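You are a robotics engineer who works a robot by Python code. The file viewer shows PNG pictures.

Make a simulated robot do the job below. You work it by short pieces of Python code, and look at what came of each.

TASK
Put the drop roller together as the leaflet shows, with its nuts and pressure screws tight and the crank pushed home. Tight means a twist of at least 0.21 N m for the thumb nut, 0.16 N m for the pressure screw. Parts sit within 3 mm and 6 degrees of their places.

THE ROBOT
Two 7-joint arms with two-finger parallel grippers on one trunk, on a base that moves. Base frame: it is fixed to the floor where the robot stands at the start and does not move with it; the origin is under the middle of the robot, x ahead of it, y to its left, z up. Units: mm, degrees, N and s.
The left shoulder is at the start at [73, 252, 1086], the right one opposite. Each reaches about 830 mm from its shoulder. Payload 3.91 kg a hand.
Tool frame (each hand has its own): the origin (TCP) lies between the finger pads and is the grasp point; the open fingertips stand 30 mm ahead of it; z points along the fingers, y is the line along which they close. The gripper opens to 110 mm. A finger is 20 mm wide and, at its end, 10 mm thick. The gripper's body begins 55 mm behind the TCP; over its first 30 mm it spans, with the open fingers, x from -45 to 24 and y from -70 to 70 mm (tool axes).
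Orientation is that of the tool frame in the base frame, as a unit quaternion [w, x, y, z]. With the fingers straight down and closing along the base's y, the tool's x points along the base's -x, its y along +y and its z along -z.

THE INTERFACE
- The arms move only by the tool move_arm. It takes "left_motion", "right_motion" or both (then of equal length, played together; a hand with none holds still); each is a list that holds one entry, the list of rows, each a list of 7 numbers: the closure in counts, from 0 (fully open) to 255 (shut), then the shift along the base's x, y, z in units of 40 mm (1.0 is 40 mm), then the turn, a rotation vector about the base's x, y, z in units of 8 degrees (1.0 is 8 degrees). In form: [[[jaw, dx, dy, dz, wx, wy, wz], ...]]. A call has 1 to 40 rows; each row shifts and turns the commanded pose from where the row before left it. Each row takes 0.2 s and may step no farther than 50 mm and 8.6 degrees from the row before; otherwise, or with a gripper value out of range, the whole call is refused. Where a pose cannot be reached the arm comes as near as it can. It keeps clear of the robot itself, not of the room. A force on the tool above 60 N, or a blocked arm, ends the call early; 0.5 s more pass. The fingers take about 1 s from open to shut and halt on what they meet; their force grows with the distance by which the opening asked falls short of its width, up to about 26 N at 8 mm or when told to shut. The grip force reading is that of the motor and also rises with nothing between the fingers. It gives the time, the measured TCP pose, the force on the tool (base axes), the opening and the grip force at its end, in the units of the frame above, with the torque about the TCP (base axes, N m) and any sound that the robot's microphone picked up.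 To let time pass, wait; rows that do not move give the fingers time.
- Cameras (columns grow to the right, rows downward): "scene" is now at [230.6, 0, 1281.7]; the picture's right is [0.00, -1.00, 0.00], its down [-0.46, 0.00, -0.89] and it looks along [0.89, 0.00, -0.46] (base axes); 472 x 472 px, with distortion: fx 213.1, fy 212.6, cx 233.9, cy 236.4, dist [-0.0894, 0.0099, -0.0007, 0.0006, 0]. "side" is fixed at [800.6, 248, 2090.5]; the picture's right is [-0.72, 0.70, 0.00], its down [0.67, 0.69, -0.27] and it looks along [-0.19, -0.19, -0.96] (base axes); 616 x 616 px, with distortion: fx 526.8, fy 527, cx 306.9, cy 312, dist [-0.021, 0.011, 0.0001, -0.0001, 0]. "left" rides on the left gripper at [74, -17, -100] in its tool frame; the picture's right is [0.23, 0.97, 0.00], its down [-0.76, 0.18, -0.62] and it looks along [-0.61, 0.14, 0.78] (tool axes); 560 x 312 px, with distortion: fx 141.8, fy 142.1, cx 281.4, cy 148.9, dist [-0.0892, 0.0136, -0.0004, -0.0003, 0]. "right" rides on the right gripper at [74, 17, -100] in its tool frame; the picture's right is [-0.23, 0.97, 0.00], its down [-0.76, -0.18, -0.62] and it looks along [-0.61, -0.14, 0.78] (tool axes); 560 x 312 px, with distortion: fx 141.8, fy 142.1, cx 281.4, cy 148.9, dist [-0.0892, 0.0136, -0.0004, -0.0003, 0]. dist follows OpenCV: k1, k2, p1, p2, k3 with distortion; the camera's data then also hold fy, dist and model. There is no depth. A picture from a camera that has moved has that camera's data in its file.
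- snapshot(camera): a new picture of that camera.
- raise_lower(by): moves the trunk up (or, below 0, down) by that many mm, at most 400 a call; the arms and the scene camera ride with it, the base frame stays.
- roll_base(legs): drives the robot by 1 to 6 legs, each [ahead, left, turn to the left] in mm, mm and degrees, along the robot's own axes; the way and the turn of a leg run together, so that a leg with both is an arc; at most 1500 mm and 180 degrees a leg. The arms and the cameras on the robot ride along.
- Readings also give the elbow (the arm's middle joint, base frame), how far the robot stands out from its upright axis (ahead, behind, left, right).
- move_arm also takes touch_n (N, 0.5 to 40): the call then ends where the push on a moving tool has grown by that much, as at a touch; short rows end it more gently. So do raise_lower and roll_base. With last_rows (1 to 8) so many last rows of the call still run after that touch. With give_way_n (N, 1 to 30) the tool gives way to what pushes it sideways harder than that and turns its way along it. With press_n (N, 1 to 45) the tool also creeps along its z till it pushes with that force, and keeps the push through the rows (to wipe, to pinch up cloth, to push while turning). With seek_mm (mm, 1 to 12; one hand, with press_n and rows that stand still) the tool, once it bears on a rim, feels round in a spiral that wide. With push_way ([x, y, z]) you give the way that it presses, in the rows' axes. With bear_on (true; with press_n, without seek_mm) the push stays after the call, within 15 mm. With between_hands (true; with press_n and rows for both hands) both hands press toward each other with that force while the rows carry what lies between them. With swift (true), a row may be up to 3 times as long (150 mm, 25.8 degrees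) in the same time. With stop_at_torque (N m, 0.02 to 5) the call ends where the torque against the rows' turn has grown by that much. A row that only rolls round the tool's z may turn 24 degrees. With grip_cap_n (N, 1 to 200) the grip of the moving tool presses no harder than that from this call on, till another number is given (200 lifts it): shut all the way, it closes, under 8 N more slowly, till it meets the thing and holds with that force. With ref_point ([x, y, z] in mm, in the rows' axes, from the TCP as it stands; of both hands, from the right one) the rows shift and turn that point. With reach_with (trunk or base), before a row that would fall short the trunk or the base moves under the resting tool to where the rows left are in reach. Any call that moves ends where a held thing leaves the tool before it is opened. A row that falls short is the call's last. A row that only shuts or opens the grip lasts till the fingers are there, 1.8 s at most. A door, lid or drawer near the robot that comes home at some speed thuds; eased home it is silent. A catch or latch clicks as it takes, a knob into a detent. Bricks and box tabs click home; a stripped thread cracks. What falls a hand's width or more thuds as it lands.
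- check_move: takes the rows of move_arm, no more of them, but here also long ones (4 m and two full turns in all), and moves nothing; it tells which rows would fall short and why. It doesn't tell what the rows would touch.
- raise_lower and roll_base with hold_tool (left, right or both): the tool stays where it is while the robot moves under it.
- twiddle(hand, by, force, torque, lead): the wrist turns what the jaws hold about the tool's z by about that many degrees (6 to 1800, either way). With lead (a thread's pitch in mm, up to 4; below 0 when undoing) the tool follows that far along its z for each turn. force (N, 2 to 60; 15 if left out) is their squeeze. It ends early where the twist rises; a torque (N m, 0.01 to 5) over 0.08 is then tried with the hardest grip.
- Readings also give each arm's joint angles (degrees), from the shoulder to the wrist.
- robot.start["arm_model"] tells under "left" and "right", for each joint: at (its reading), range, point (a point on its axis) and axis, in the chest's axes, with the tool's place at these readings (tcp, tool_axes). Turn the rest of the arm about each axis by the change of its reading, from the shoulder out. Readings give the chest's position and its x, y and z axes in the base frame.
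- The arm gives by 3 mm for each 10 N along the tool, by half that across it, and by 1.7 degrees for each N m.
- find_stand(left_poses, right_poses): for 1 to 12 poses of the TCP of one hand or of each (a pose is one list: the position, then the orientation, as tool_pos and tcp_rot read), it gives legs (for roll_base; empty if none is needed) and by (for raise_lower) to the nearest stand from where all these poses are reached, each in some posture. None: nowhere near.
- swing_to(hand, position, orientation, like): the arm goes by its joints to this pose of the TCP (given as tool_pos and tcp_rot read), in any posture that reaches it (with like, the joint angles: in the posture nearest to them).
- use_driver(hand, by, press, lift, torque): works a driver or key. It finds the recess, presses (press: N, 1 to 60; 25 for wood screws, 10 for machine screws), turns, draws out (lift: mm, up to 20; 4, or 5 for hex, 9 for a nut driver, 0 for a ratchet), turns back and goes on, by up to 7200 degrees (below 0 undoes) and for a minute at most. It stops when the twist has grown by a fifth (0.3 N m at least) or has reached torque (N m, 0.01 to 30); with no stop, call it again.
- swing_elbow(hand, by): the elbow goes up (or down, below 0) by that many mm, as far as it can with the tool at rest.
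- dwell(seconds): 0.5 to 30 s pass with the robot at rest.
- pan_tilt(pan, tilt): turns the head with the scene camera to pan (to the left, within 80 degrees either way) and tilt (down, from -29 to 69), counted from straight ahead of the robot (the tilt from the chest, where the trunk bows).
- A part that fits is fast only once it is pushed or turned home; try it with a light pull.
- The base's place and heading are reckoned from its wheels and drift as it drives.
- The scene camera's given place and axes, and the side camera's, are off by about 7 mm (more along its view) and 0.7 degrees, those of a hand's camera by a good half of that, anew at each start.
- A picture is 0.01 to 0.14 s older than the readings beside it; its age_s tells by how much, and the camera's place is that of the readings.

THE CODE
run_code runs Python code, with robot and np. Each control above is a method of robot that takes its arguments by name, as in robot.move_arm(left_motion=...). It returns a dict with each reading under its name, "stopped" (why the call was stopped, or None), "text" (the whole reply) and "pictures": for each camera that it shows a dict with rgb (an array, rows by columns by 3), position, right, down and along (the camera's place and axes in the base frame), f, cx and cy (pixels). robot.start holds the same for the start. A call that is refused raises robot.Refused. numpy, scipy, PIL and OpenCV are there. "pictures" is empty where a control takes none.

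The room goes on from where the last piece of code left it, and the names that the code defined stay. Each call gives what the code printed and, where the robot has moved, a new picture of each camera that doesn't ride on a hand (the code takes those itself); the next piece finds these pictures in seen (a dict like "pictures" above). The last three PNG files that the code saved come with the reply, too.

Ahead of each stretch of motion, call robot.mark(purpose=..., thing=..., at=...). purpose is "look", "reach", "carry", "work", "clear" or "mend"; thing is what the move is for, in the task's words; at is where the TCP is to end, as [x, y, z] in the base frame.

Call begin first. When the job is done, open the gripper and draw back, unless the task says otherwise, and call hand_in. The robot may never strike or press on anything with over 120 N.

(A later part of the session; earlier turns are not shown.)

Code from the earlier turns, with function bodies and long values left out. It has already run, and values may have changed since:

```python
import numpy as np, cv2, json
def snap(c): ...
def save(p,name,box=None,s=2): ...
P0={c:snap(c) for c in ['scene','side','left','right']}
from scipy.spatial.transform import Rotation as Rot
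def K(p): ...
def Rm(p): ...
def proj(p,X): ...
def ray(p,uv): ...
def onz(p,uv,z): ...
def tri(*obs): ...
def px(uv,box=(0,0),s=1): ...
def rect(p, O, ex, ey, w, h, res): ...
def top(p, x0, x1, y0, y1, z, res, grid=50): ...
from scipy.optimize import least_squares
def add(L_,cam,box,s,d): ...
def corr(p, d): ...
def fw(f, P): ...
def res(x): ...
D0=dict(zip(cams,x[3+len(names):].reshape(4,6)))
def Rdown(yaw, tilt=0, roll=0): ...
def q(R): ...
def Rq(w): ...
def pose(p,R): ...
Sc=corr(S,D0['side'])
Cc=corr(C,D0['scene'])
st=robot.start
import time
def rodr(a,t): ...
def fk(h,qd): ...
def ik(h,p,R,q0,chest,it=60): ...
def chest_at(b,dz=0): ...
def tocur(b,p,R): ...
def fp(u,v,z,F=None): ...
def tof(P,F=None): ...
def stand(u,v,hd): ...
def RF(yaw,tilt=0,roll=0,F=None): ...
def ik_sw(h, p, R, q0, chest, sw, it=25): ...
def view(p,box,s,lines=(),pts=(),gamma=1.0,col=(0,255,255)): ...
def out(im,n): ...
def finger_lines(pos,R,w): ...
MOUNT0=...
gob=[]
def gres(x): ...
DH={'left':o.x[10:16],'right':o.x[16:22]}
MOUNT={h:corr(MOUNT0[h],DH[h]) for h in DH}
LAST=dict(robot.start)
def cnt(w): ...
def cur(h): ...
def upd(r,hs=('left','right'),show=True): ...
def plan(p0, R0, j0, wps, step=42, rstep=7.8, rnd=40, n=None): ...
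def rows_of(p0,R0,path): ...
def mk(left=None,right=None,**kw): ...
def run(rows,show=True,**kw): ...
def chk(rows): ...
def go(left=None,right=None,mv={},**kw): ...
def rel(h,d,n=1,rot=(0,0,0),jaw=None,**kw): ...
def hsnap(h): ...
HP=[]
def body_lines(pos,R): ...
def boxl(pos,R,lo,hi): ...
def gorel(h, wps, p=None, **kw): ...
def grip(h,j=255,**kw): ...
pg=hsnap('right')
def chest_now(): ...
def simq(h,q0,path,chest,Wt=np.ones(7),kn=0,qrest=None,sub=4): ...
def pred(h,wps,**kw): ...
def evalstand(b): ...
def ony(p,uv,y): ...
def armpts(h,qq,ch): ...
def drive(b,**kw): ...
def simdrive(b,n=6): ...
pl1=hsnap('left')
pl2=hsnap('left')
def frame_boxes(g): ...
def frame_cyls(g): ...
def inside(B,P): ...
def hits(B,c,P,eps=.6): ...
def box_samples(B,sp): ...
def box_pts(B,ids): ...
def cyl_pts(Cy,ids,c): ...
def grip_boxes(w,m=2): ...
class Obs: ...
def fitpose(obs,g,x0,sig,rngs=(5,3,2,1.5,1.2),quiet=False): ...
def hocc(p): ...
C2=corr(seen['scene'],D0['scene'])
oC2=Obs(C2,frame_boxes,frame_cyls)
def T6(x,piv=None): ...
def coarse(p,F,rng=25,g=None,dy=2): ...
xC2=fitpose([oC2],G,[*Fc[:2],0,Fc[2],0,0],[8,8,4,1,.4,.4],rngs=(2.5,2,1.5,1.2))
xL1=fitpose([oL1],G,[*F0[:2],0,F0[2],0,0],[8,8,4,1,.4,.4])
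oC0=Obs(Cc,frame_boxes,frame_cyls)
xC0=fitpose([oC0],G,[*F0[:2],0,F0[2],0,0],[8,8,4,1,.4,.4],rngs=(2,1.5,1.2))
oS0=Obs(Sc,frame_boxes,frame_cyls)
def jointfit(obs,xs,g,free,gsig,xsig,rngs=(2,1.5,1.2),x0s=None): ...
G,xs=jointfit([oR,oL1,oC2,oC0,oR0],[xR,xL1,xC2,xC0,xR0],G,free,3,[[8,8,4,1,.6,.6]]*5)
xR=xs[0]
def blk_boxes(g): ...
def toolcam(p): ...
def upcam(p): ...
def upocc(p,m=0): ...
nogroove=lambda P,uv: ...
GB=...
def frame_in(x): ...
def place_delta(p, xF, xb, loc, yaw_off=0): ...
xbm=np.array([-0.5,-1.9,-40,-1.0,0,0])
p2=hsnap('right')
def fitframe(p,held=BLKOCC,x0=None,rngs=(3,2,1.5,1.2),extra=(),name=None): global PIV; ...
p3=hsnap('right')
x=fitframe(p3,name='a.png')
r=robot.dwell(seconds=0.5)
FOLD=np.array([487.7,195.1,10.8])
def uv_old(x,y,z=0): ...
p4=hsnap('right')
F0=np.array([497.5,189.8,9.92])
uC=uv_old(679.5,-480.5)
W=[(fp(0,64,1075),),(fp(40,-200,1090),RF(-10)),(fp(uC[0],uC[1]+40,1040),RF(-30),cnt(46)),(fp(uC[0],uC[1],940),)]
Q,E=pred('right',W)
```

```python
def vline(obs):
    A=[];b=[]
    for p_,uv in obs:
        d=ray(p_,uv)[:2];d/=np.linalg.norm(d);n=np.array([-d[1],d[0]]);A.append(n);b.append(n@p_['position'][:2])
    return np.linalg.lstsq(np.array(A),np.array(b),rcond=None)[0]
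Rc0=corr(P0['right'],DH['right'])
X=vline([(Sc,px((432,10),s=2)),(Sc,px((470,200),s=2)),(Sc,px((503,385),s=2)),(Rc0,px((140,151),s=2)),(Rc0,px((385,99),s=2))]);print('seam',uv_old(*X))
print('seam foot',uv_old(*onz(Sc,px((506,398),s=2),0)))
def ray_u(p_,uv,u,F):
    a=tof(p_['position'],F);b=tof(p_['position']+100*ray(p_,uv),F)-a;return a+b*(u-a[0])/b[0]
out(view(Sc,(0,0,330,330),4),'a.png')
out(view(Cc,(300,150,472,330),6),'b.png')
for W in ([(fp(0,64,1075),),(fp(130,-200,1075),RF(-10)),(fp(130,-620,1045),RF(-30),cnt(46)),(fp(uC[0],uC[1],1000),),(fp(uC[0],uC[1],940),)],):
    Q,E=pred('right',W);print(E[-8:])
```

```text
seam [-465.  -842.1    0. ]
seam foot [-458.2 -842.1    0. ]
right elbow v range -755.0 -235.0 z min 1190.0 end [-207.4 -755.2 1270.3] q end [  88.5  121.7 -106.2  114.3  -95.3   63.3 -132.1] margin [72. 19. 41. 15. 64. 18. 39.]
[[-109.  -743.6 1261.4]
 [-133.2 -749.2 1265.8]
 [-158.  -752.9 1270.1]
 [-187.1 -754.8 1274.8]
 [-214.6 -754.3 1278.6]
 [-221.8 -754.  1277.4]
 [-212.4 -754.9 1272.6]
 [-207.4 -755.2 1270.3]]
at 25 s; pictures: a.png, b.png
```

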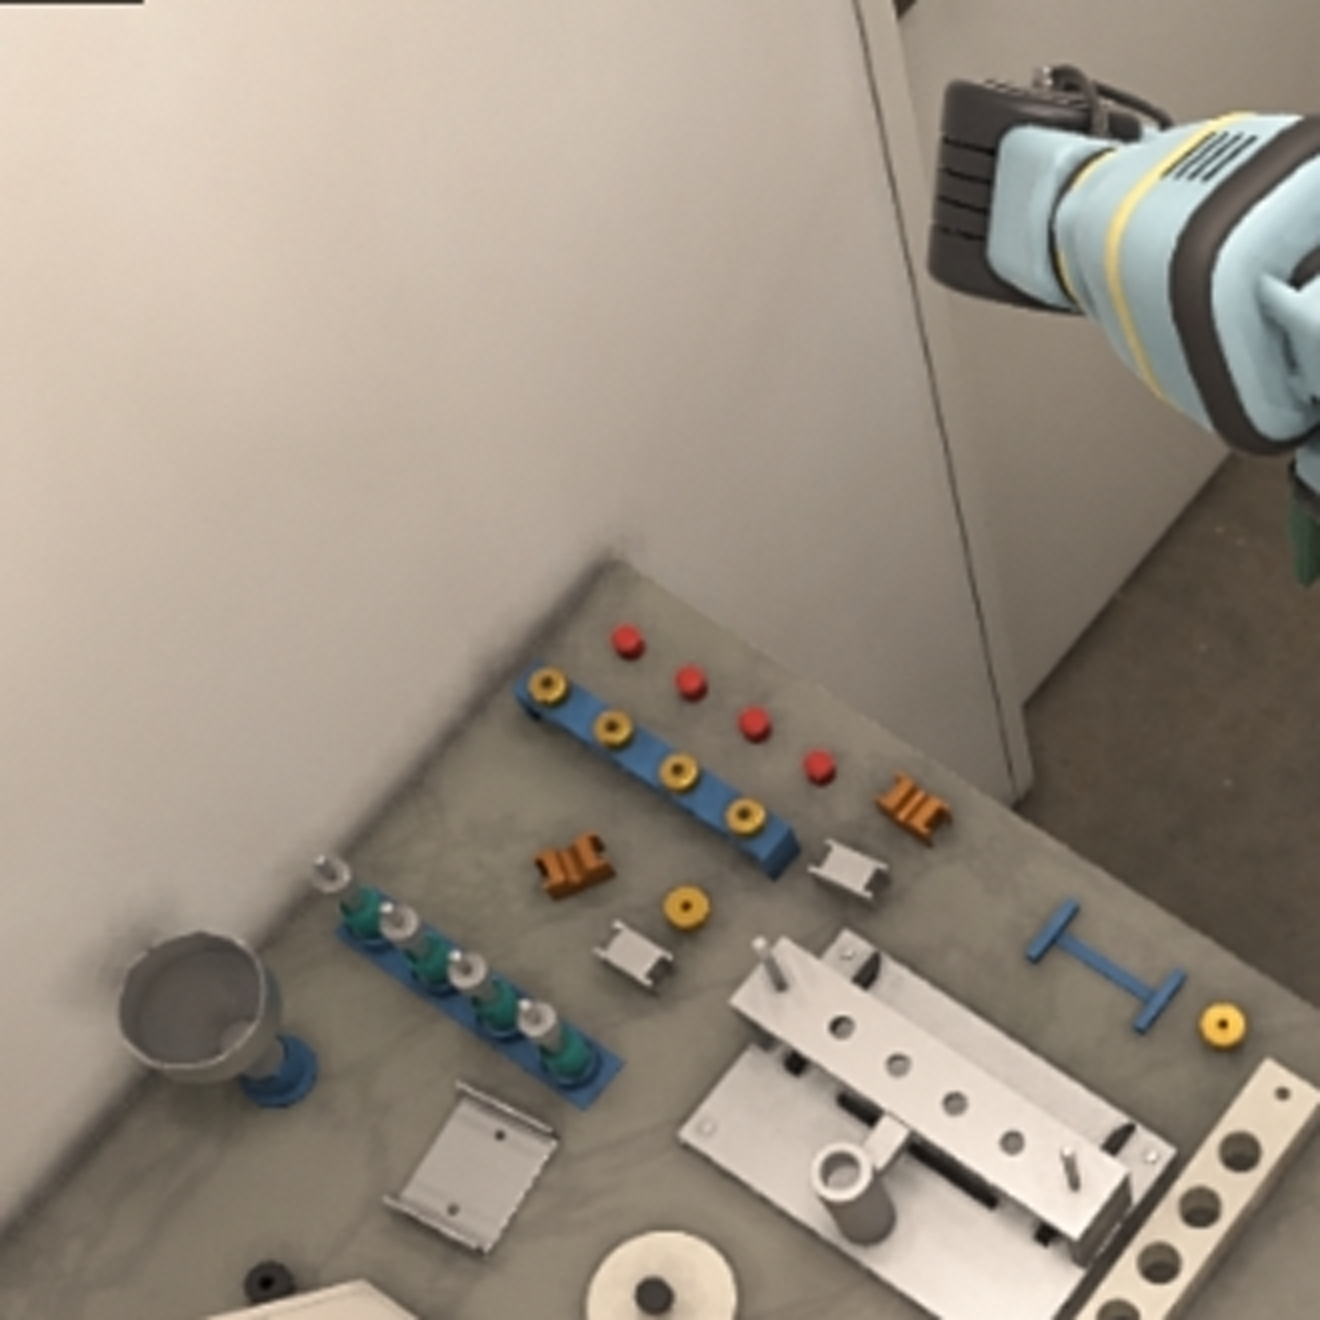

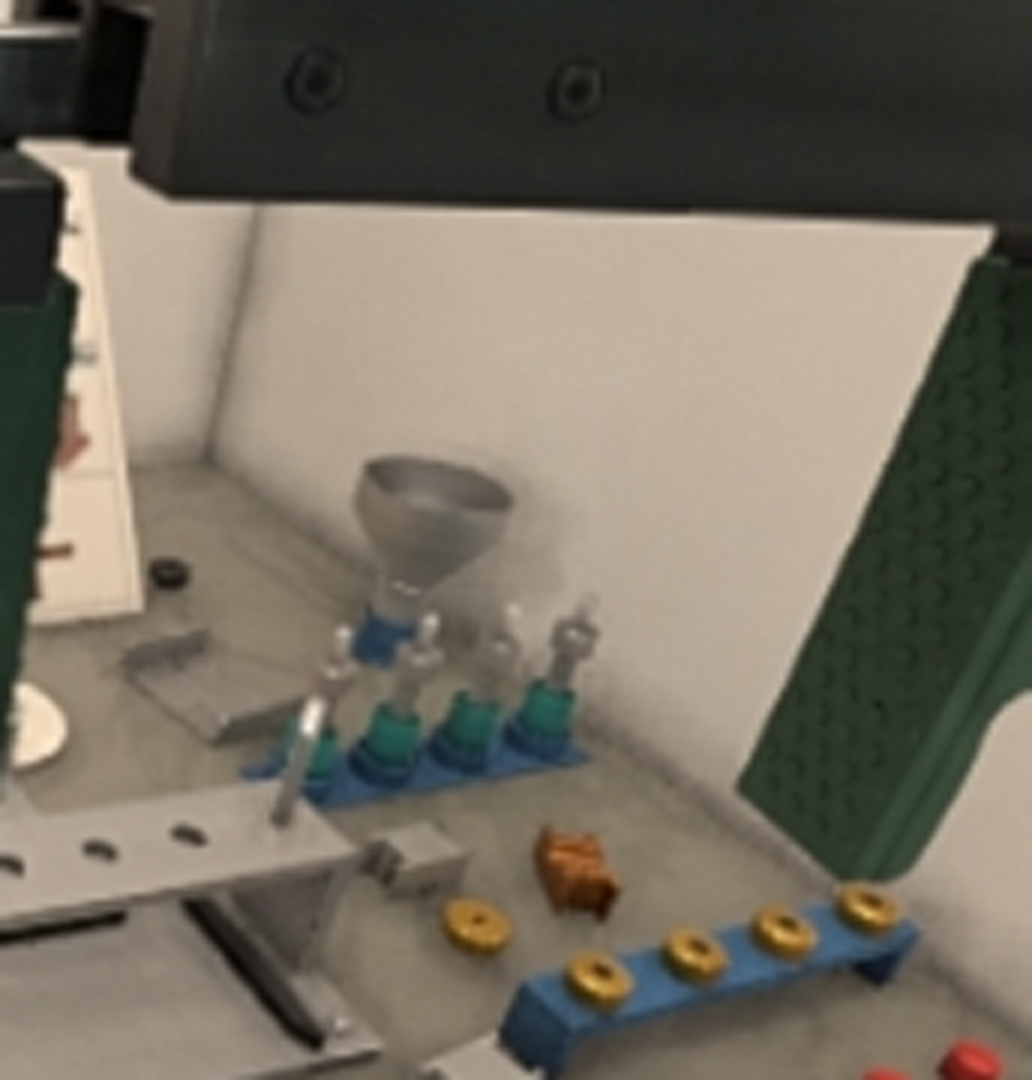

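```python
for n,a,b in [('pist4',(323,862),(590,598)),('pist3',(388,908),(513,608)),('pist2',(455,957),(430,620)),('pist1',(526,1008),(345,632)),('jstud',(760,942),(315,703)),('hopper',(195,1005),(437,483)),('nozzle',(745,815),(597,972))]:
    X,e=tri((Sc,px(a,s=4)),(Cc,px(b,(300,150),6)));print(n,uv_old(*X),round(e[0],1))
```

```text
pist4 [ 164.5 -774.8  950.9] 1.0
pist3 [ 165.1 -722.4  950.9] 0.5
pist2 [ 166.2 -669.3  949.7] 0.1
pist1 [ 166.3 -615.   949.1] 0.9
jstud [  65.2 -508.8  989.6] 0.7
hopper [ 276.6 -763.7  969.2] 2.1
nozzle [ -19.2 -614.4  894.6] 0.5
at 25 s; pictures: none, as the robot has not moved
```

```python
W=[(fp(0,64,1075),),(fp(120,-200,1075),RF(-10)),(fp(110,-620,1050),RF(-30),cnt(46)),(fp(uC[0],uC[1],1005),),(fp(uC[0],uC[1],938),)]
robot.mark(purpose='reach',thing='second lower bearing',at=fp(uC[0],uC[1],890).tolist())
r=go(right=W,rnd=25)
p=hsnap('right');save(p,'a.png',s=2.5)
PIV=(0,0,0)
o1=Obs(p,blk_boxes,None,hocc(p),1.5,nogroove);c0=fp(uC[0],uC[1],851)
x1=fitpose([o1],GB,[*c0,F0[2]-30,0,0],[6,6,1.5,5,.3,.3],rngs=(6,4,3,2,1.5));out(o1.draw(GB,*T6(x1),sc=12),'b.png');print(p['tp'],tof(x1[:3]))
C3=corr(seen['scene'],D0['scene']) 
```

```text
t 30.8 stopped: None
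  right pos [ 679.1 -489.5  937.8] uvz [  61.9 -700.4  937.8] yaw,roll,tilt [-19.6  -0.1   0.2] F [-0.2, -0.4, -0.2] T [-0.01, 0.05, 0.01] w 45.6 0.0
    q [89.2, 121.7, -106.9, 114.6, -96.1, 63.0, -132.0] elbow uvz [-205.  -756.9 1268.5]
   {"right joints allow a turn about the tool's z of": [310.0, -40.0], 'stops so far': 1}
fit [678.66, -487.39, 850.71, -19.62, 0.03, -0.03] n 195 med px 0.1 sd [0.36, 0.23, 1.05, 0.41, 0.3, 0.29]
[ 678.7 -490.1  936.8] [  61.8 -698.3  850.7]
at 31 s; pictures: scene, side, a.png, b.png
```

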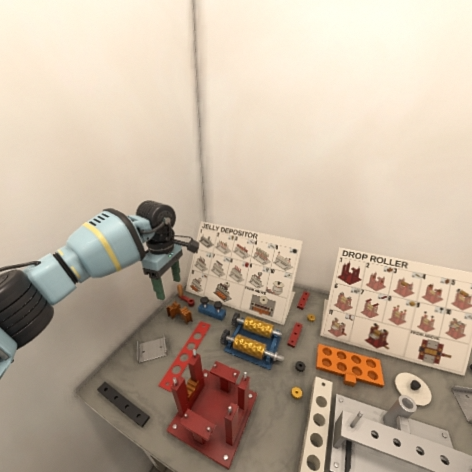

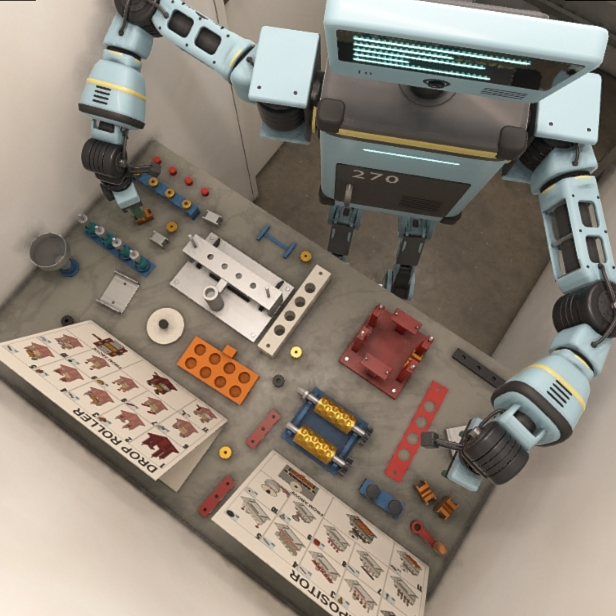

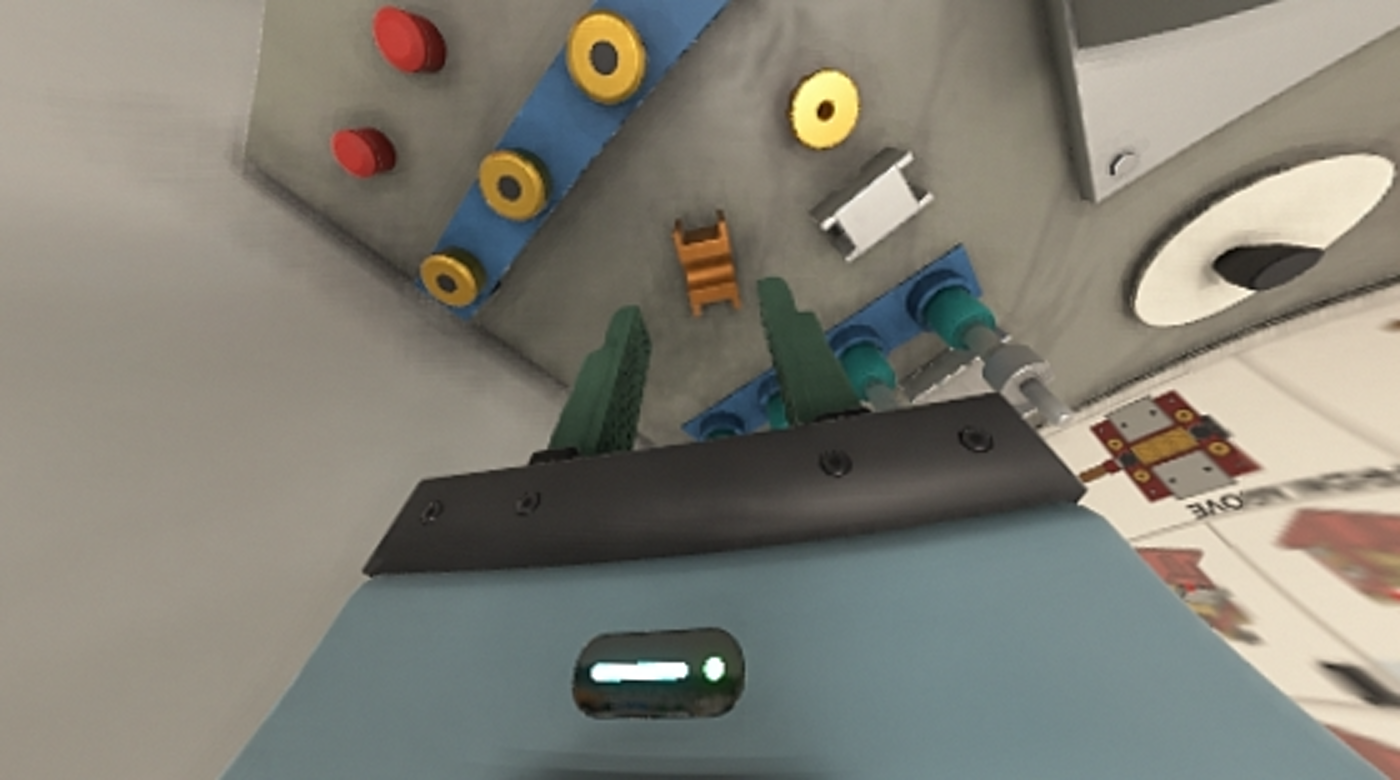

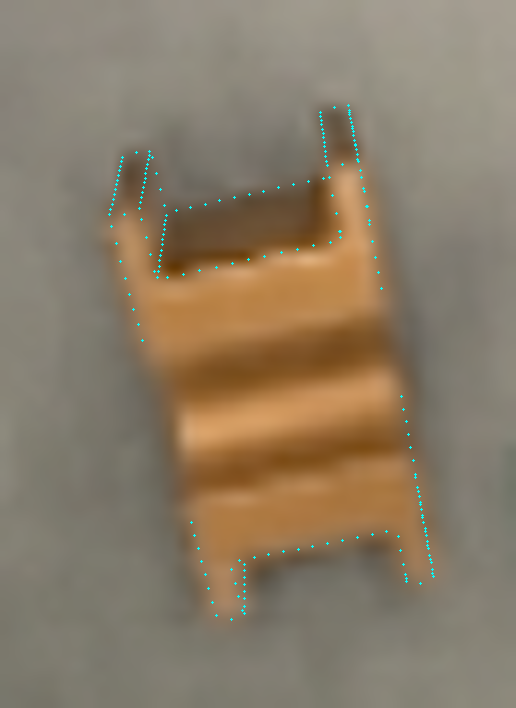

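```python
pC,xCblk=p,x1
def fing_boxes(g):
    w=g['w']/2+g['e'];B=[]
    for s in(1,-1):
        B.append(((-g['tx'],min(s*w,s*(w+g['th'])),g['z2']),(g['tx'],max(s*w,s*(w+g['th'])),g['tz'])))
        B.append(((-g['tx2'],min(s*w,s*(w+g['th2'])),-54),(g['tx2'],max(s*w,s*(w+g['th2'])),g['z2'])))
    return np.array(B,float)
GF=dict(e=1.2,tx=9.3,th=9,z2=8,tz=29.5,tx2=9.31,th2=15,w=0)
for h in('left','right'):
    P0[h].update(hand=h,w=110.1)
RAIL=[(np.zeros(3),Rot.identity(),np.array([((-46,-56,-90),(23,56,-53))],float))]
FP=[P0['right'],HP[0],pC,p4,P0['left'],pl2]
ims=[]
for pp in FP:
    o=Obs(toolcam(pp),fing_boxes,None,RAIL,2);g=dict(GF,w=pp['w']);o.match(g,np.zeros(3),Rot.identity());ims.append(o.draw(g,np.zeros(3),Rot.identity(),box=(160,95,400,195),sc=3.3 if 0 else 3))
out(np.vstack([np.hstack(ims[:2]),np.hstack(ims[2:4]),np.hstack(ims[4:])]),'a.png')
PIV=(0,0,980)
oC3=Obs(C3,frame_boxes,frame_cyls);xC3=fitpose([oC3],G,xC2,[8,8,4,1,.4,.4],rngs=(2,1.5,1.2))
def overlay_parts(p,x,parts,box,sc,gamma=.7):
    t,R=frame_in(x);Ls=[]
    for B,off in parts:
        for lo,hi in B: Ls+=boxl(t+R.apply(off),R,lo,hi)
    return np.hstack([view(p,box,sc,Ls,gamma=gamma),view(p,box,sc,gamma=gamma)])
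out(overlay_parts(C3,xC3,[(blk_boxes(GB),(0,62,G['zsill']))],(170,365,215,415),15),'b.png')
```

```text
fit [492.06, 186.79, 1.15, 9.98, 0.1, -0.26] n 1080 med px 0.16 sd [0.3, 0.32, 0.91, 0.13, 0.16, 0.14]
at 31 s; pictures: a.png, b.png
```

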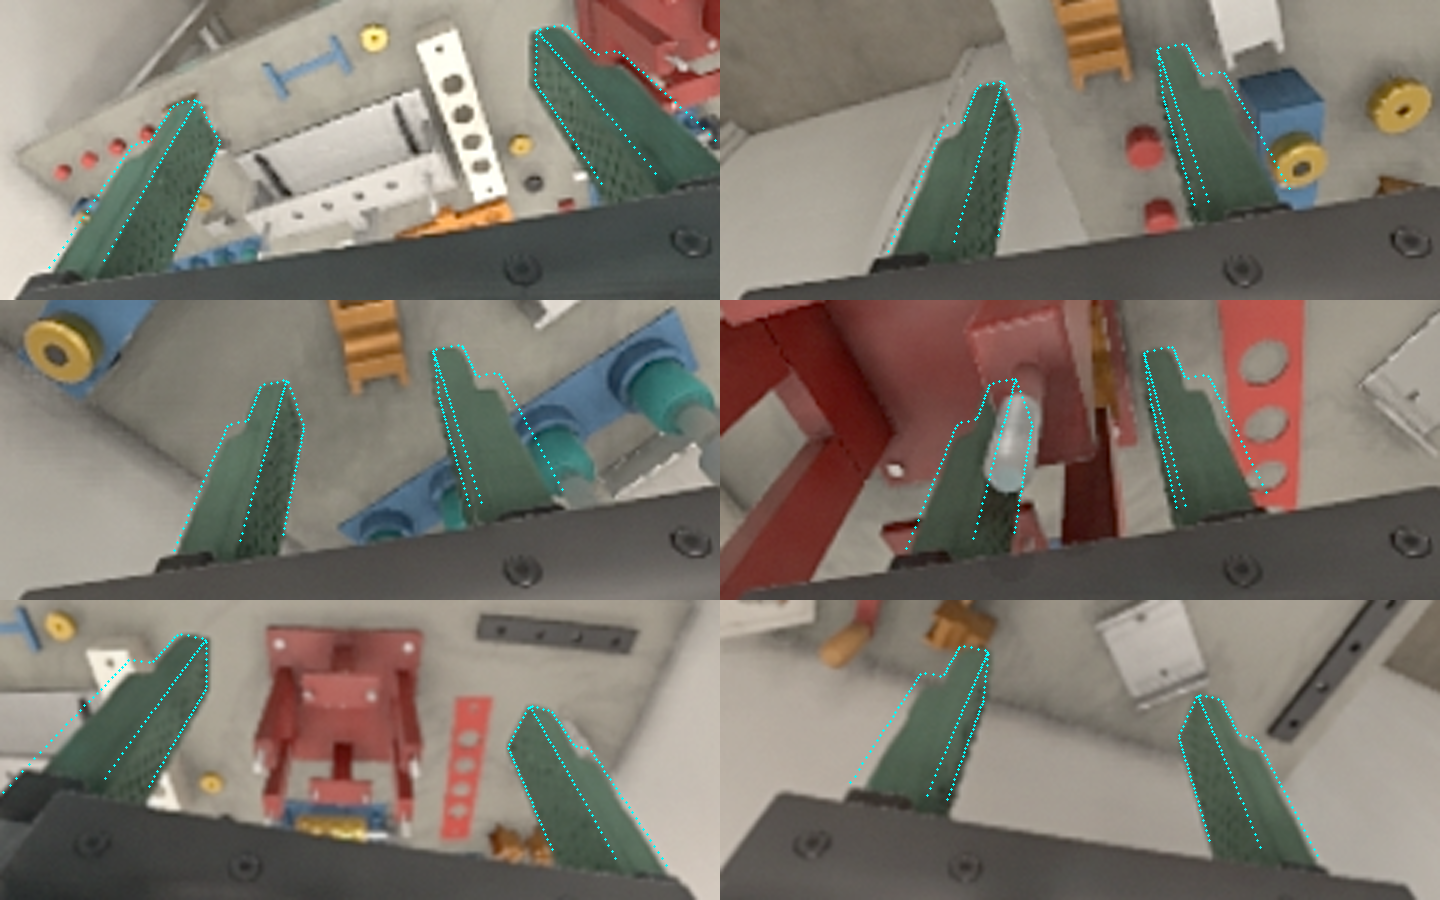

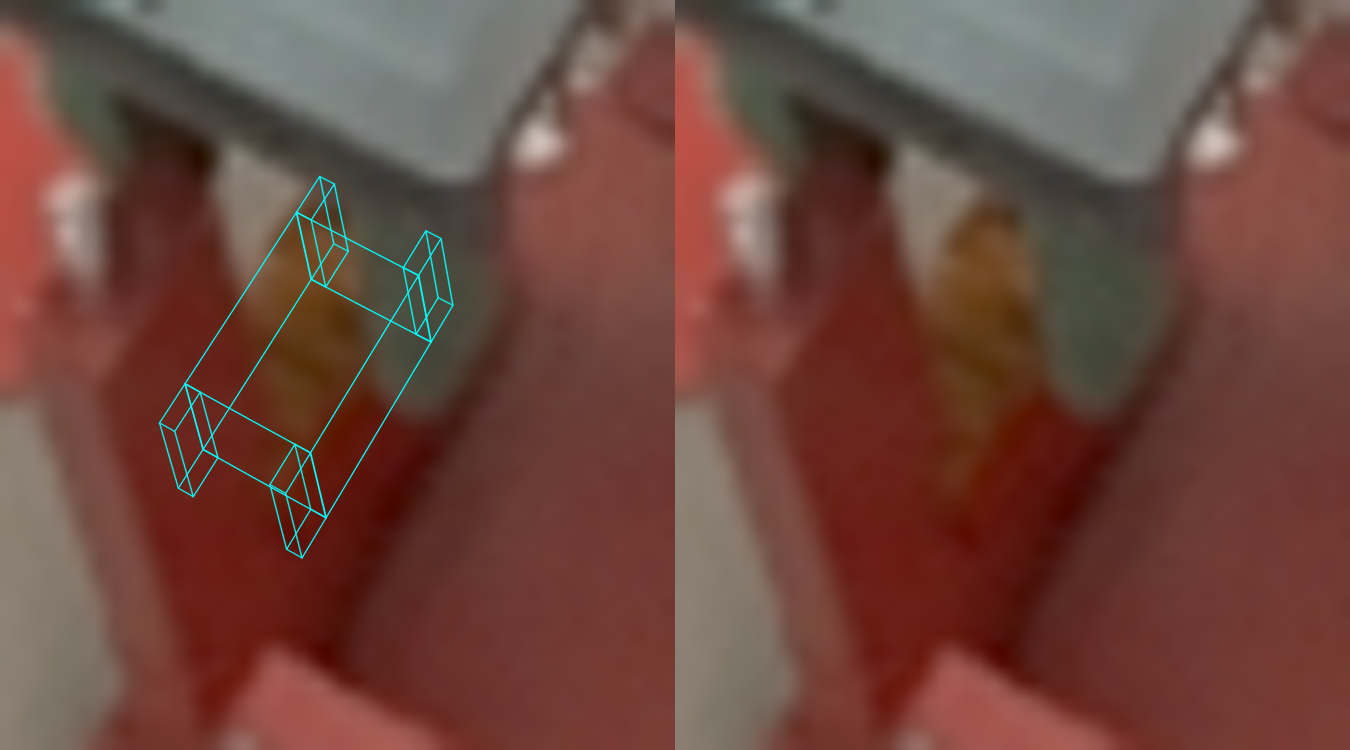

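```python
def posecam(m,t,R):
    c=dict(m);c['position']=t+R.apply(m['position'])
    for k in('right','down','along'): c[k]=R.apply(m[k])
    return c
def fkeep(w):
    def k(P,uv):
        inner=np.abs(np.abs(P[:,1])-(w/2+GF['e']))<.8
        return (P[:,2]>GF['z2']-.5)&~(inner&(P[:,0]>5)&(P[:,2]<29))|(inner&(P[:,0]<-5))
    return k
def calib(FPs,FRs,rngs=(2.5,1.5)):
    # FPs: pictures for fingers; FRs: (picture, Obs, stand id)
    global GF,DH,MOUNT
    fn=['e','tx','th','z2','th2'];gn2=['xr','y1','y2','zr'];sids=sorted({s for _,_,s in FRs})
    OF=[Obs(toolcam(pp),fing_boxes,None,RAIL,2,fkeep(pp['w']),.4) for pp in FPs]
    y=np.r_[DH['left'],DH['right'],[GF[k] for k in fn],24.8,23.7,43.2,-65.8,0.5,np.concatenate([SF[s] for s in sids]),np.zeros(6*len(FRs))]
    y0=y.copy();y0[:12]=0;sg=np.r_[[2.3,2.3,3,.35,.35,.35]*2,[1.5,1,2,3,2],[4]*4,3,[8,8,1.5]*len(sids),[.9,.9,.9,.15,.15,.15]*len(FRs)]
    def unpack(y):
        M={'left':corr(MOUNT0['left'],y[:6]),'right':corr(MOUNT0['right'],y[6:12])};g=dict(GF,**dict(zip(fn,y[12:17])));g['tx2']=g['tx']+.01
        sf={s:y[22+3*i:25+3*i] for i,s in enumerate(sids)};E=y[22+3*len(sids):].reshape(-1,6);cs=[];fs=[]
        for (pp,o,s),e in zip(FRs,E):
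            cs.append(posecam(M[pp['hand']],(pp['tp']+pp['rp'])/2+e[:3],Rot.from_rotvec(np.radians(e[3:]))*Rot.concatenate([pp['tR'],pp['rR']]).mean()))
            fs.append(frame_in([sf[s][0],sf[s][1],y[21],sf[s][2],0,0]))
        return M,g,dict(zip(gn2,y[17:21])),cs,fs,sf
    Z=(np.zeros(3),Rot.identity())
    for rg_ in rngs:
        M,g,gs,cs,fs,sf=unpack(y)
        for pp,o in zip(FPs,OF): o.match(dict(g,w=pp['w']),*Z,rg_,cam=M[pp['hand']])
        def f(y):
            M,g,gs,cs,fs,sf=unpack(y);r=[o.res(dict(g,w=pp['w']),*Z,cam=M[pp['hand']]) for pp,o in zip(FPs,OF)]
            r+=[(proj(M[c],eval(e,{},gs))[0]-uv)/.3 for c,e,uv in gob if e.startswith('xr')]
            r+=[.5*o.res(G,*F_,cam=c) for (pp,o,s),c,F_ in zip(FRs,cs,fs)]
            r=np.concatenate(r);r=np.sign(r)*np.sqrt(2*np.log1p(r*r/2))
            return np.r_[r,(y-y0)/sg]
        s_=least_squares(f,y,x_scale=sg,max_nfev=20);y=s_.x
    M,g,gs,cs,fs,sf=unpack(y);sd=np.sqrt(np.diag(np.linalg.inv(s_.jac.T@s_.jac)))
    print('DH',np.round(y[:12],2).tolist(),'\nsd',np.round(sd[:12],2).tolist(),{k:round(float(g[k]),2) for k in fn},{k:round(float(v),1) for k,v in gs.items()},'dz',round(y[21],2),{k:np.round(v,2).tolist() for k,v in sf.items()})
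    print(np.round(y[22+3*len(sids):].reshape(-1,6),2).tolist());print({h:M[h]['position'] for h in M})
    return y,g,sf
def wrap(pp,h):
    g=pp;M0=Rm(MOUNT0[h]);Rt=Rot.from_matrix(Rm(g).T@M0);d=corr(pp,DH[h]);d.update(hand=h,tR=Rt,tp=g['position']-Rt.apply(MOUNT0[h]['position']),rp=np.array(st[h+'_tool_pos']),rR=Rq(st[h+'_tcp_rot']),w=110.1,given=g);return d
R0p,L0p=wrap(P0['right'],'right'),wrap(P0['left'],'left')
fitframe(R0p,None,[491,193,0,10.8,0,0]);fitframe(L0p,None,[491,195,0,10.8,0,0]);fitframe(pl1,None,xL1)
phov=[a for a in HP if a['hand']=='right' and abs(a['tp'][2]-1047)<3][0];fitframe(phov,x0=xR)
SF={0:[491.5,194,10.8],1:[497.5,189.8,9.92]}
FRs=[(a,a['oF'],s) for a,s in [(R0p,0),(L0p,0),(pl1,0),(phov,1),(p2,1),(p3,1)]]
FPs=[R0p,HP[0],pC,L0p,pl2,pl1]
t0=time.time();y,gF,sf=calib(FPs,FRs);print(time.time()-t0)
```

```text
fit [491.46, 192.56, -1.14, 11.0, 0.47, -0.29] n 837 med px 0.13 sd [0.48, 0.71, 0.89, 0.15, 0.21, 0.21]
fit [491.73, 194.75, -4.37, 10.71, 0.74, -0.09] n 975 med px 0.13 sd [0.56, 0.22, 0.9, 0.21, 0.25, 0.18]
fit [492.53, 197.16, -1.08, 10.75, -0.32, -0.95] n 993 med px 0.17 sd [0.2, 0.13, 0.42, 0.08, 0.12, 0.09]
fit [497.01, 189.17, 1.05, 9.96, 0.57, -0.0] n 680 med px 0.18 sd [0.18, 0.16, 0.29, 0.1, 0.1, 0.11]
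DH [-3.38, 0.25, -1.18, -0.68, 0.33, 0.18, -0.44, 1.82, 5.52, -0.32, 0.8, -0.13] 
sd [0.24, 0.25, 0.48, 0.09, 0.09, 0.08, 0.19, 0.22, 0.47, 0.07, 0.08, 0.07] {'e': 0.87, 'tx': 9.5, 'th': 9.65, 'z2': 8.01, 'th2': 15.0} {'xr': 23.1, 'y1': 25.6, 'y2': 46.5, 'zr': -64.7} dz 1.91 {0: [492.37, 196.13, 11.01], 1: [496.14, 191.45, 9.83]}
[[0.34, 0.17, -0.59, 0.08, 0.01, 0.03], [-0.17, 0.14, 0.86, -0.06, -0.1, -0.05], [-0.18, -0.34, -0.62, 0.15, 0.27, 0.01], [0.17, 0.16, -0.18, -0.11, -0.16, -0.01], [-0.63, -0.34, -0.15, 0.02, 0.06, 0.01], [0.48, 0.17, 0.55, 0.09, 0.09, -0.0]]
{'left': array([  73.8,  -20.4, -101.1]), 'right': array([ 69.4,  15.5, -96.8])}
25.389423608779907
at 31 s; pictures: none, as the robot has not moved
```

```python
DH={'left':y[:6].copy(),'right':y[6:12].copy()};MOUNT={h:corr(MOUNT0[h],DH[h]) for h in DH};GF=gF
def recal(pp):
    c=corr(pp['given'],DH[pp['hand']])
    for k in('position','right','down','along'): pp[k]=c[k]
for a in HP: recal(a)
def fitheld(p,g,x0,mod=blk_boxes,keep=nogroove,sig=(3,3,1.,2,1,1),rngs=(3,2,1.5),name=None,cyl=None):
    global PIV;PIV=(0,0,0)
    o=Obs(upcam(p),mod,cyl,upocc(p),1.5,keep);x=fitpose([o],g,x0,sig,rngs=rngs)
    if name: out(o.draw(g,*T6(x),sc=10),name)
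    return x
def fittable(p,g,x0,mod=blk_boxes,keep=nogroove,rngs=(5,3,2,1.5),name=None,sig=(6,6,1.5,5,.3,.3)):
    global PIV;PIV=(0,0,0)
    o=Obs(p,mod,None,hocc(p),1.5,keep);x=fitpose([o],g,x0,sig,rngs=rngs)
    if name: out(o.draw(g,*T6(x),sc=10),name)
    return x
fitheld(pg,GB,[0,0,-39.5,0,0,0]);fitheld(phov,GB,[0,0,-39.5,0,0,0])
XF=np.array([496.14,191.45,1.9,9.83,0,0]);F0=XF[[0,1,3]].copy()
x1=fittable(pC,GB,xCblk,rngs=(3,2,1.5));print(pC['tp'])
```

```text
fit [-1.13, -0.43, -39.04, -1.5, 0.27, -0.2] n 189 med px 0.16 sd [0.46, 0.19, 0.82, 0.36, 0.74, 0.62]
fit [-1.13, -0.58, -38.95, -1.18, 0.21, -0.33] n 187 med px 0.18 sd [0.59, 0.23, 0.92, 0.39, 0.8, 0.71]
fit [678.59, -485.89, 851.52, -19.75, 0.02, -0.04] n 197 med px 0.11 sd [0.44, 0.27, 1.31, 0.42, 0.29, 0.29]
[ 678.7 -490.1  936.8]
at 31 s; pictures: none, as the robot has not moved
```

```python
robot.mark(purpose='reach',thing='second lower bearing',at=[678.6,-485.6,892])
Rg=Rdown(-19.7)
gorel('right',[((678.6,-485.6,915),Rg,cnt(40)),((678.6,-485.6,892),)],pC,step=25)
r=grip('right')
if 22<LAST['right_gripper_width']<26:
    robot.mark(purpose='carry',thing='second lower bearing',at=fp(1,-62,1045).tolist())
    W=[(fp(uC[0],uC[1]+3,990),),(fp(110,-610,1060),RF(-25)),(fp(100,-200,1085),RF(0)),(fp(5,-72,1080),),(fp(1,-62,1045),)]
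    go(right=W,rnd=25)
    p=hsnap('right');xF=fitframe(p,name='a.png');xb=fitheld(p,GB,[0,0,-40.5,0,0,0],name='b.png')
    pn,Rn=place_delta(p,xF,xb,(0,-62,G['zp']+4))
```

```text
t 32.1 stopped: None
  right pos [ 677.7 -483.9  892.4] uvz [  63.6 -696.4  892.4] yaw,roll,tilt [-19.6   0.2  -0.3] F [-0.2, 0.0, -0.2] T [-0.02, 0.03, 0.02] w 39.7 0.0
    q [89.9, 117.1, -115.2, 111.2, -98.5, 55.9, -129.8] elbow uvz [-181.1 -759.2 1260.6]
   {"right joints allow a turn about the tool's z of": [320.0, -40.0], 'stops so far': 1}
t 32.6 stopped: None
  right pos [ 677.7 -483.9  892.5] uvz [  63.6 -696.4  892.5] yaw,roll,tilt [-19.6   0.2  -0.3] F [-0.5, -0.9, 0.7] T [0.0, -0.02, -0.02] w 23.8 25.8
    q [89.8, 117.1, -115.2, 111.2, -98.5, 55.9, -129.9] elbow uvz [-181.1 -759.2 1260.6]
   {'left_mean force': [-0.1, -0.1, 0.24], 'right_mean force': [-0.08, -0.39, 0.09], "right joints allow a turn about the tool's z of": [320.0, -40.0], 'stops so far': 1}
t 37.4 stopped: None
  right pos [ 509.6  131.2 1045. ] uvz [   3.   -61.7 1045. ] yaw,roll,tilt [ 9.8 -0.   0.1] F [-0.5, 0.5, -1.6] T [-0.02, 0.02, -0.01] w 23.8 26.1
    q [93.3, 15.9, -84.9, 110.5, -95.5, 95.4, -60.7] elbow uvz [ 125.5 -344.  1211.2]
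   {"right joints allow a turn about the tool's z of": [230.0, -110.0], 'stops so far': 1}
fit [496.42, 190.17, 1.36, 9.47, -0.29, -0.23] n 756 med px 0.21 sd [0.14, 0.14, 0.28, 0.1, 0.09, 0.11]
fit [0.77, -0.49, -41.86, -1.0, -0.16, -0.23] n 187 med px 0.16 sd [0.49, 0.23, 0.92, 0.4, 0.67, 0.64]
shift [-3.9  0.9 -2.9] turn 0.85
at 37 s; pictures: scene, side, a.png, b.png
```

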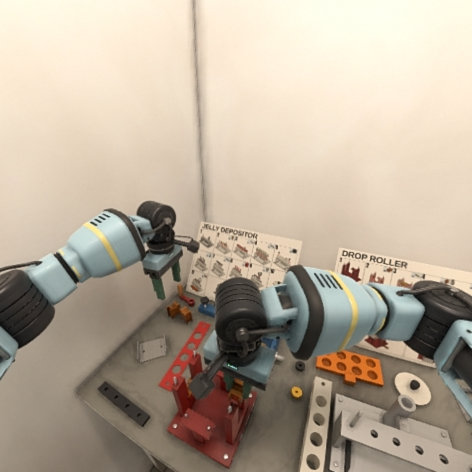

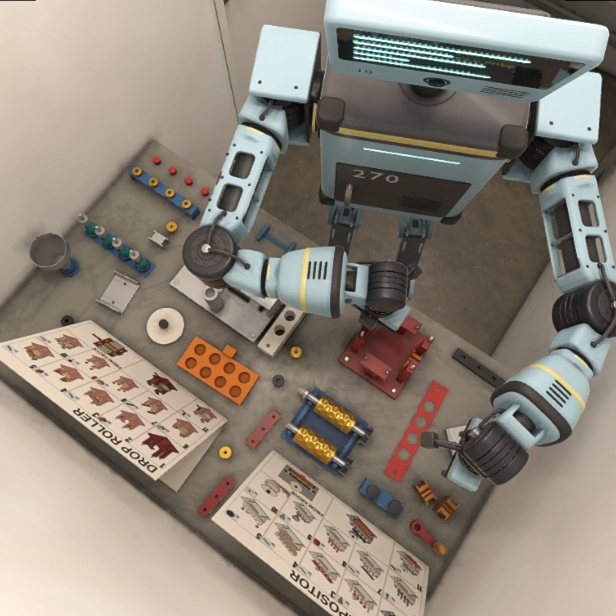

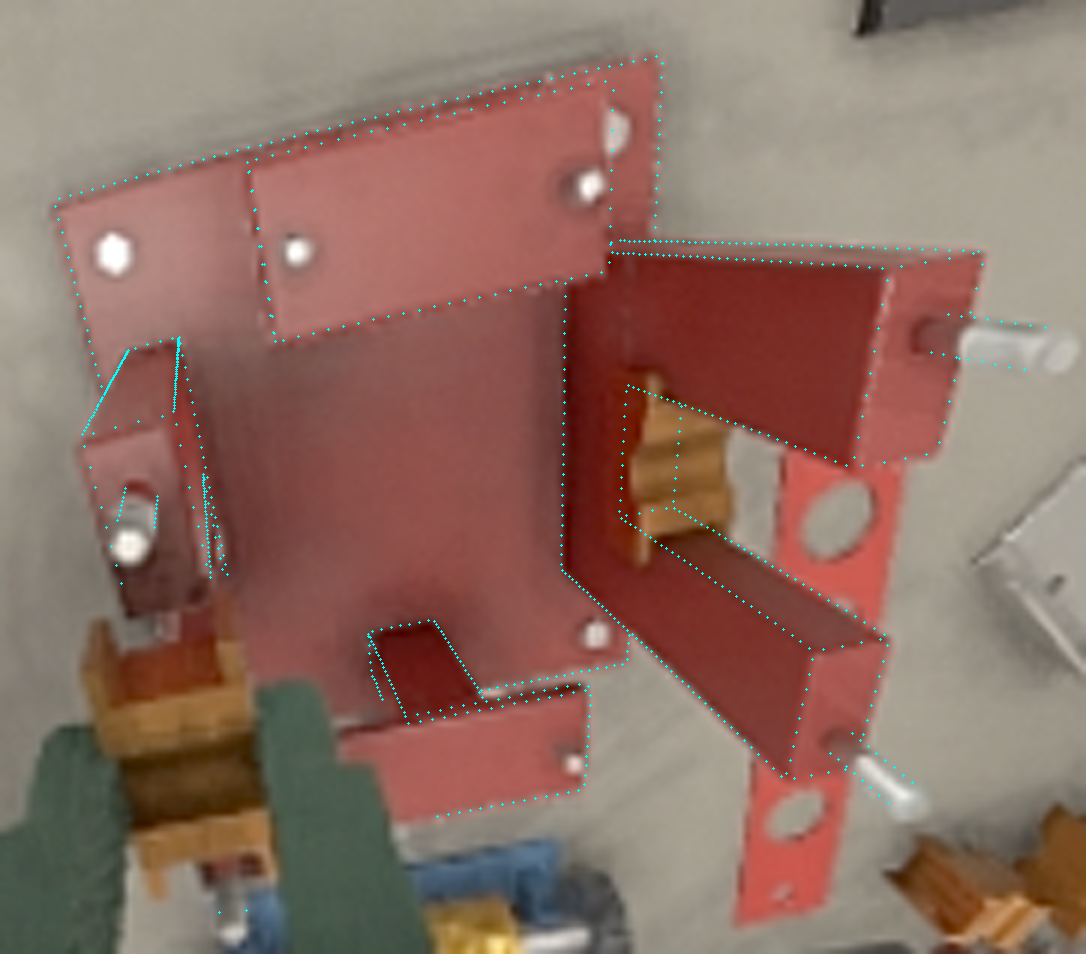

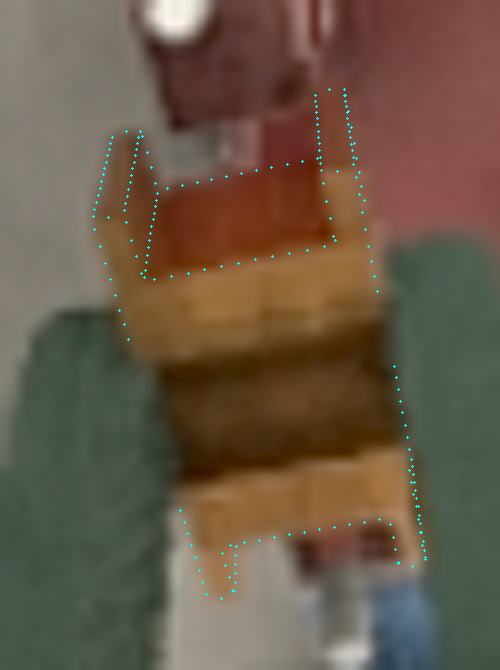

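```python
xb=np.array([0.55,-0.45,-41.4,-0.8,0,0]);pn,Rn=place_delta(p,xF,xb,(0,-62,G['zp']+4))
robot.mark(purpose='carry',thing='second lower bearing',at=[pn[0],pn[1],965])
r=gorel('right',[(pn,Rn),(np.r_[pn[:2],965],)],p,step=5,rnd=1.5,mv=dict(touch_n=6))
p2=hsnap('right');x=fitframe(p2,name='a.png');print(p2['tp'],p2['rp']);place_delta(p2,x,xb,(0,-62,904));
```

```text
shift [-3.6  0.9 -3.3] turn 0.65
t 41.3 stopped: None
  right pos [507.3 131.9 963.7] uvz [  0.8 -60.6 963.7] yaw,roll,tilt [10.1 -0.   0.1] F [1.1, -0.8, -1.4] T [0.0, -0.05, -0.04] w 23.8 25.8
    q [86.4, 15.7, -91.7, 108.1, -104.7, 89.2, -62.4] elbow uvz [ 116.8 -346.9 1170.4]
   {"right joints allow a turn about the tool's z of": [240.0, -110.0], 'stops so far': 1}
fit [496.27, 191.15, 3.19, 9.98, -0.03, -0.28] n 576 med px 0.22 sd [0.07, 0.07, 0.15, 0.06, 0.06, 0.07]
[506.1 130.3 965.2] [507.3 131.9 963.7]
shift [  0.3  -0.2 -16.3] turn 0.68
at 41 s; pictures: scene, side, a.png
```

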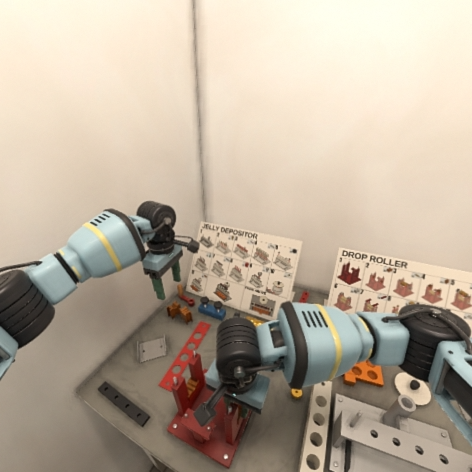

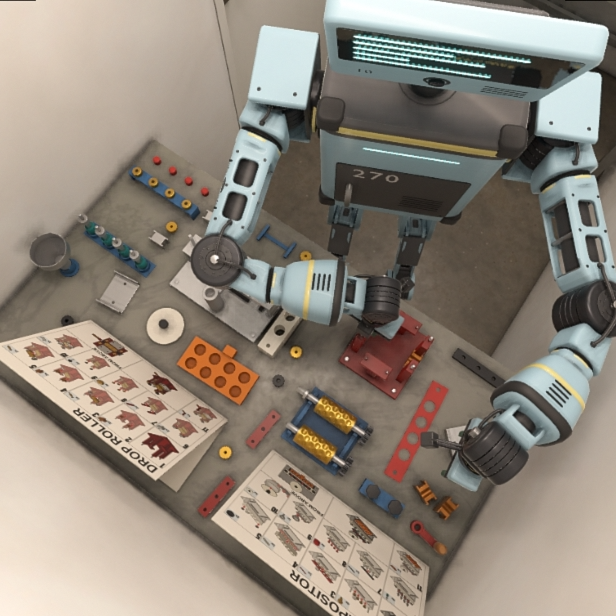

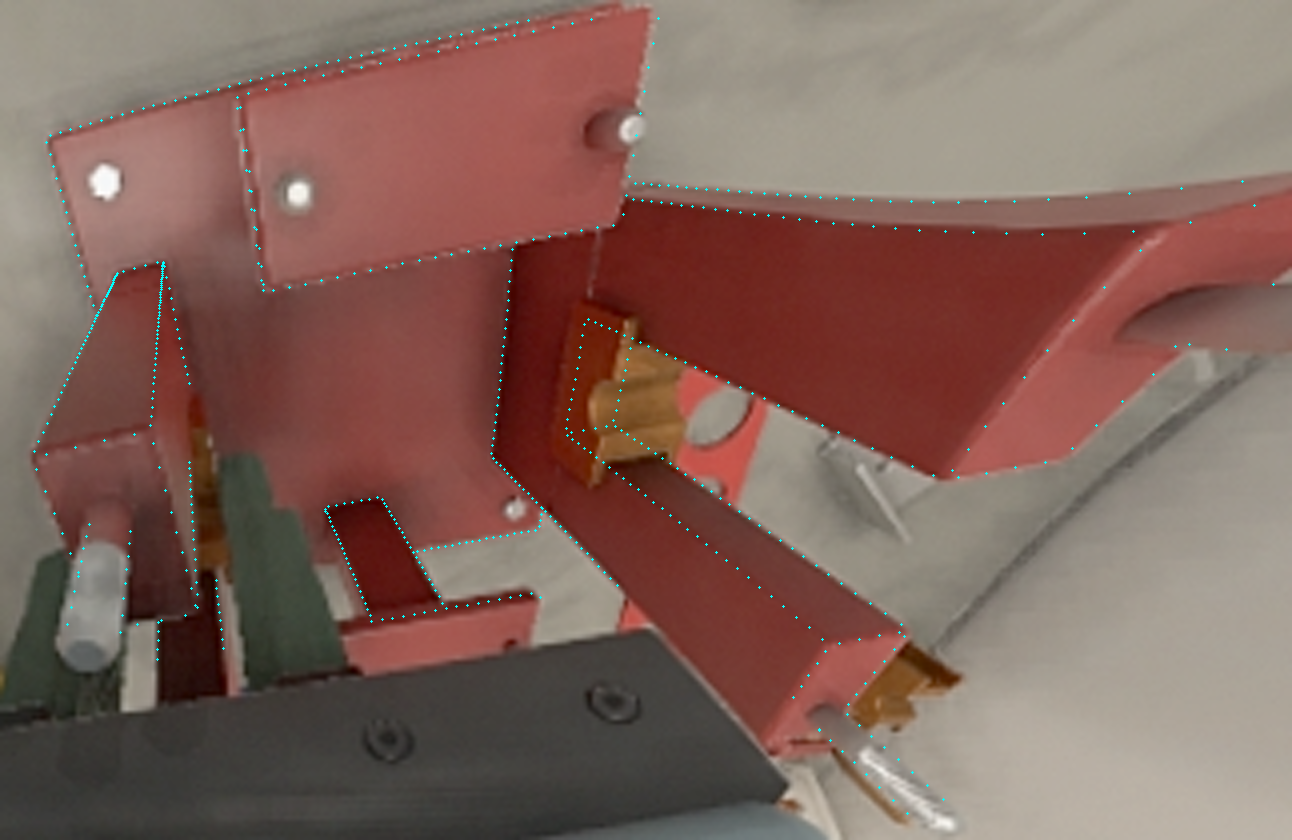

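```python
robot.mark(purpose='clear',thing='second lower bearing',at=fp(0,-62,1065).tolist())
grip('right',cnt(40))
def infr(p,x):
    # camera expressed in frame coordinates
    t,R=frame_in(x);c=dict(p);c['position']=R.inv().apply(p['position']-t)
    for k in('right','down','along'): c[k]=R.inv().apply(p[k])
    return c
fitframe(pl1,None,xL1)
PIV=(0,0,980);xS0=fitpose([oS0],G,[488,195,0,10.8,0,0],[3,3,1,.5,.2,.2],rngs=(2,1.5,1.2));xC0=fitpose([oC0],G,xC0,[8,8,4,1,.4,.4],rngs=(1.5,1.2));xC2=fitpose([oC2],G,xC2,[8,8,4,1,.4,.4],rngs=(1.5,1.2))
fS=infr(Sc,xS0);fC0=infr(Cc,xC0);fC2=infr(C2,xC2);fL1=infr(pl1,pl1['xF'])
out(np.vstack([np.hstack([top(c,150,320,-140,100,883,2.9,20) for c in (fS,fL1)]),np.hstack([top(c,150,320,-140,100,883,2.9,20) for c in (fC0,fC2)])]),'a.png')
```

```text
t 41.9 stopped: None
  right pos [507.3 132.  963.7] uvz [  0.8 -60.5 963.7] yaw,roll,tilt [10.1 -0.   0.1] F [0.1, 0.6, 0.6] T [0.01, -0.02, -0.01] w 39.8 0.1
    q [86.4, 15.7, -91.7, 108.0, -104.7, 89.1, -62.4] elbow uvz [ 116.8 -346.9 1170.4]
   {'left_mean force': [0.38, -0.28, 0.38], 'right_mean force': [-0.16, -0.29, -0.74], "right joints allow a turn about the tool's z of": [240.0, -110.0], 'stops so far': 1}
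fit [492.8, 196.6, 1.13, 11.05, -0.3, -0.23] n 996 med px 0.16 sd [0.2, 0.13, 0.42, 0.08, 0.12, 0.09]
fit [489.1, 195.5, 6.65, 10.85, -0.17, -0.1] n 1116 med px 0.15 sd [0.54, 0.2, 1.93, 0.15, 0.19, 0.13]
fit [486.94, 194.74, 0.44, 10.86, -0.12, 0.04] n 1212 med px 0.14 sd [0.27, 0.22, 0.41, 0.08, 0.12, 0.09]
fit [491.9, 186.61, 1.48, 9.99, 0.05, -0.17] n 1192 med px 0.13 sd [0.28, 0.29, 0.78, 0.11, 0.15, 0.12]
at 42 s; pictures: scene, side, a.png
```

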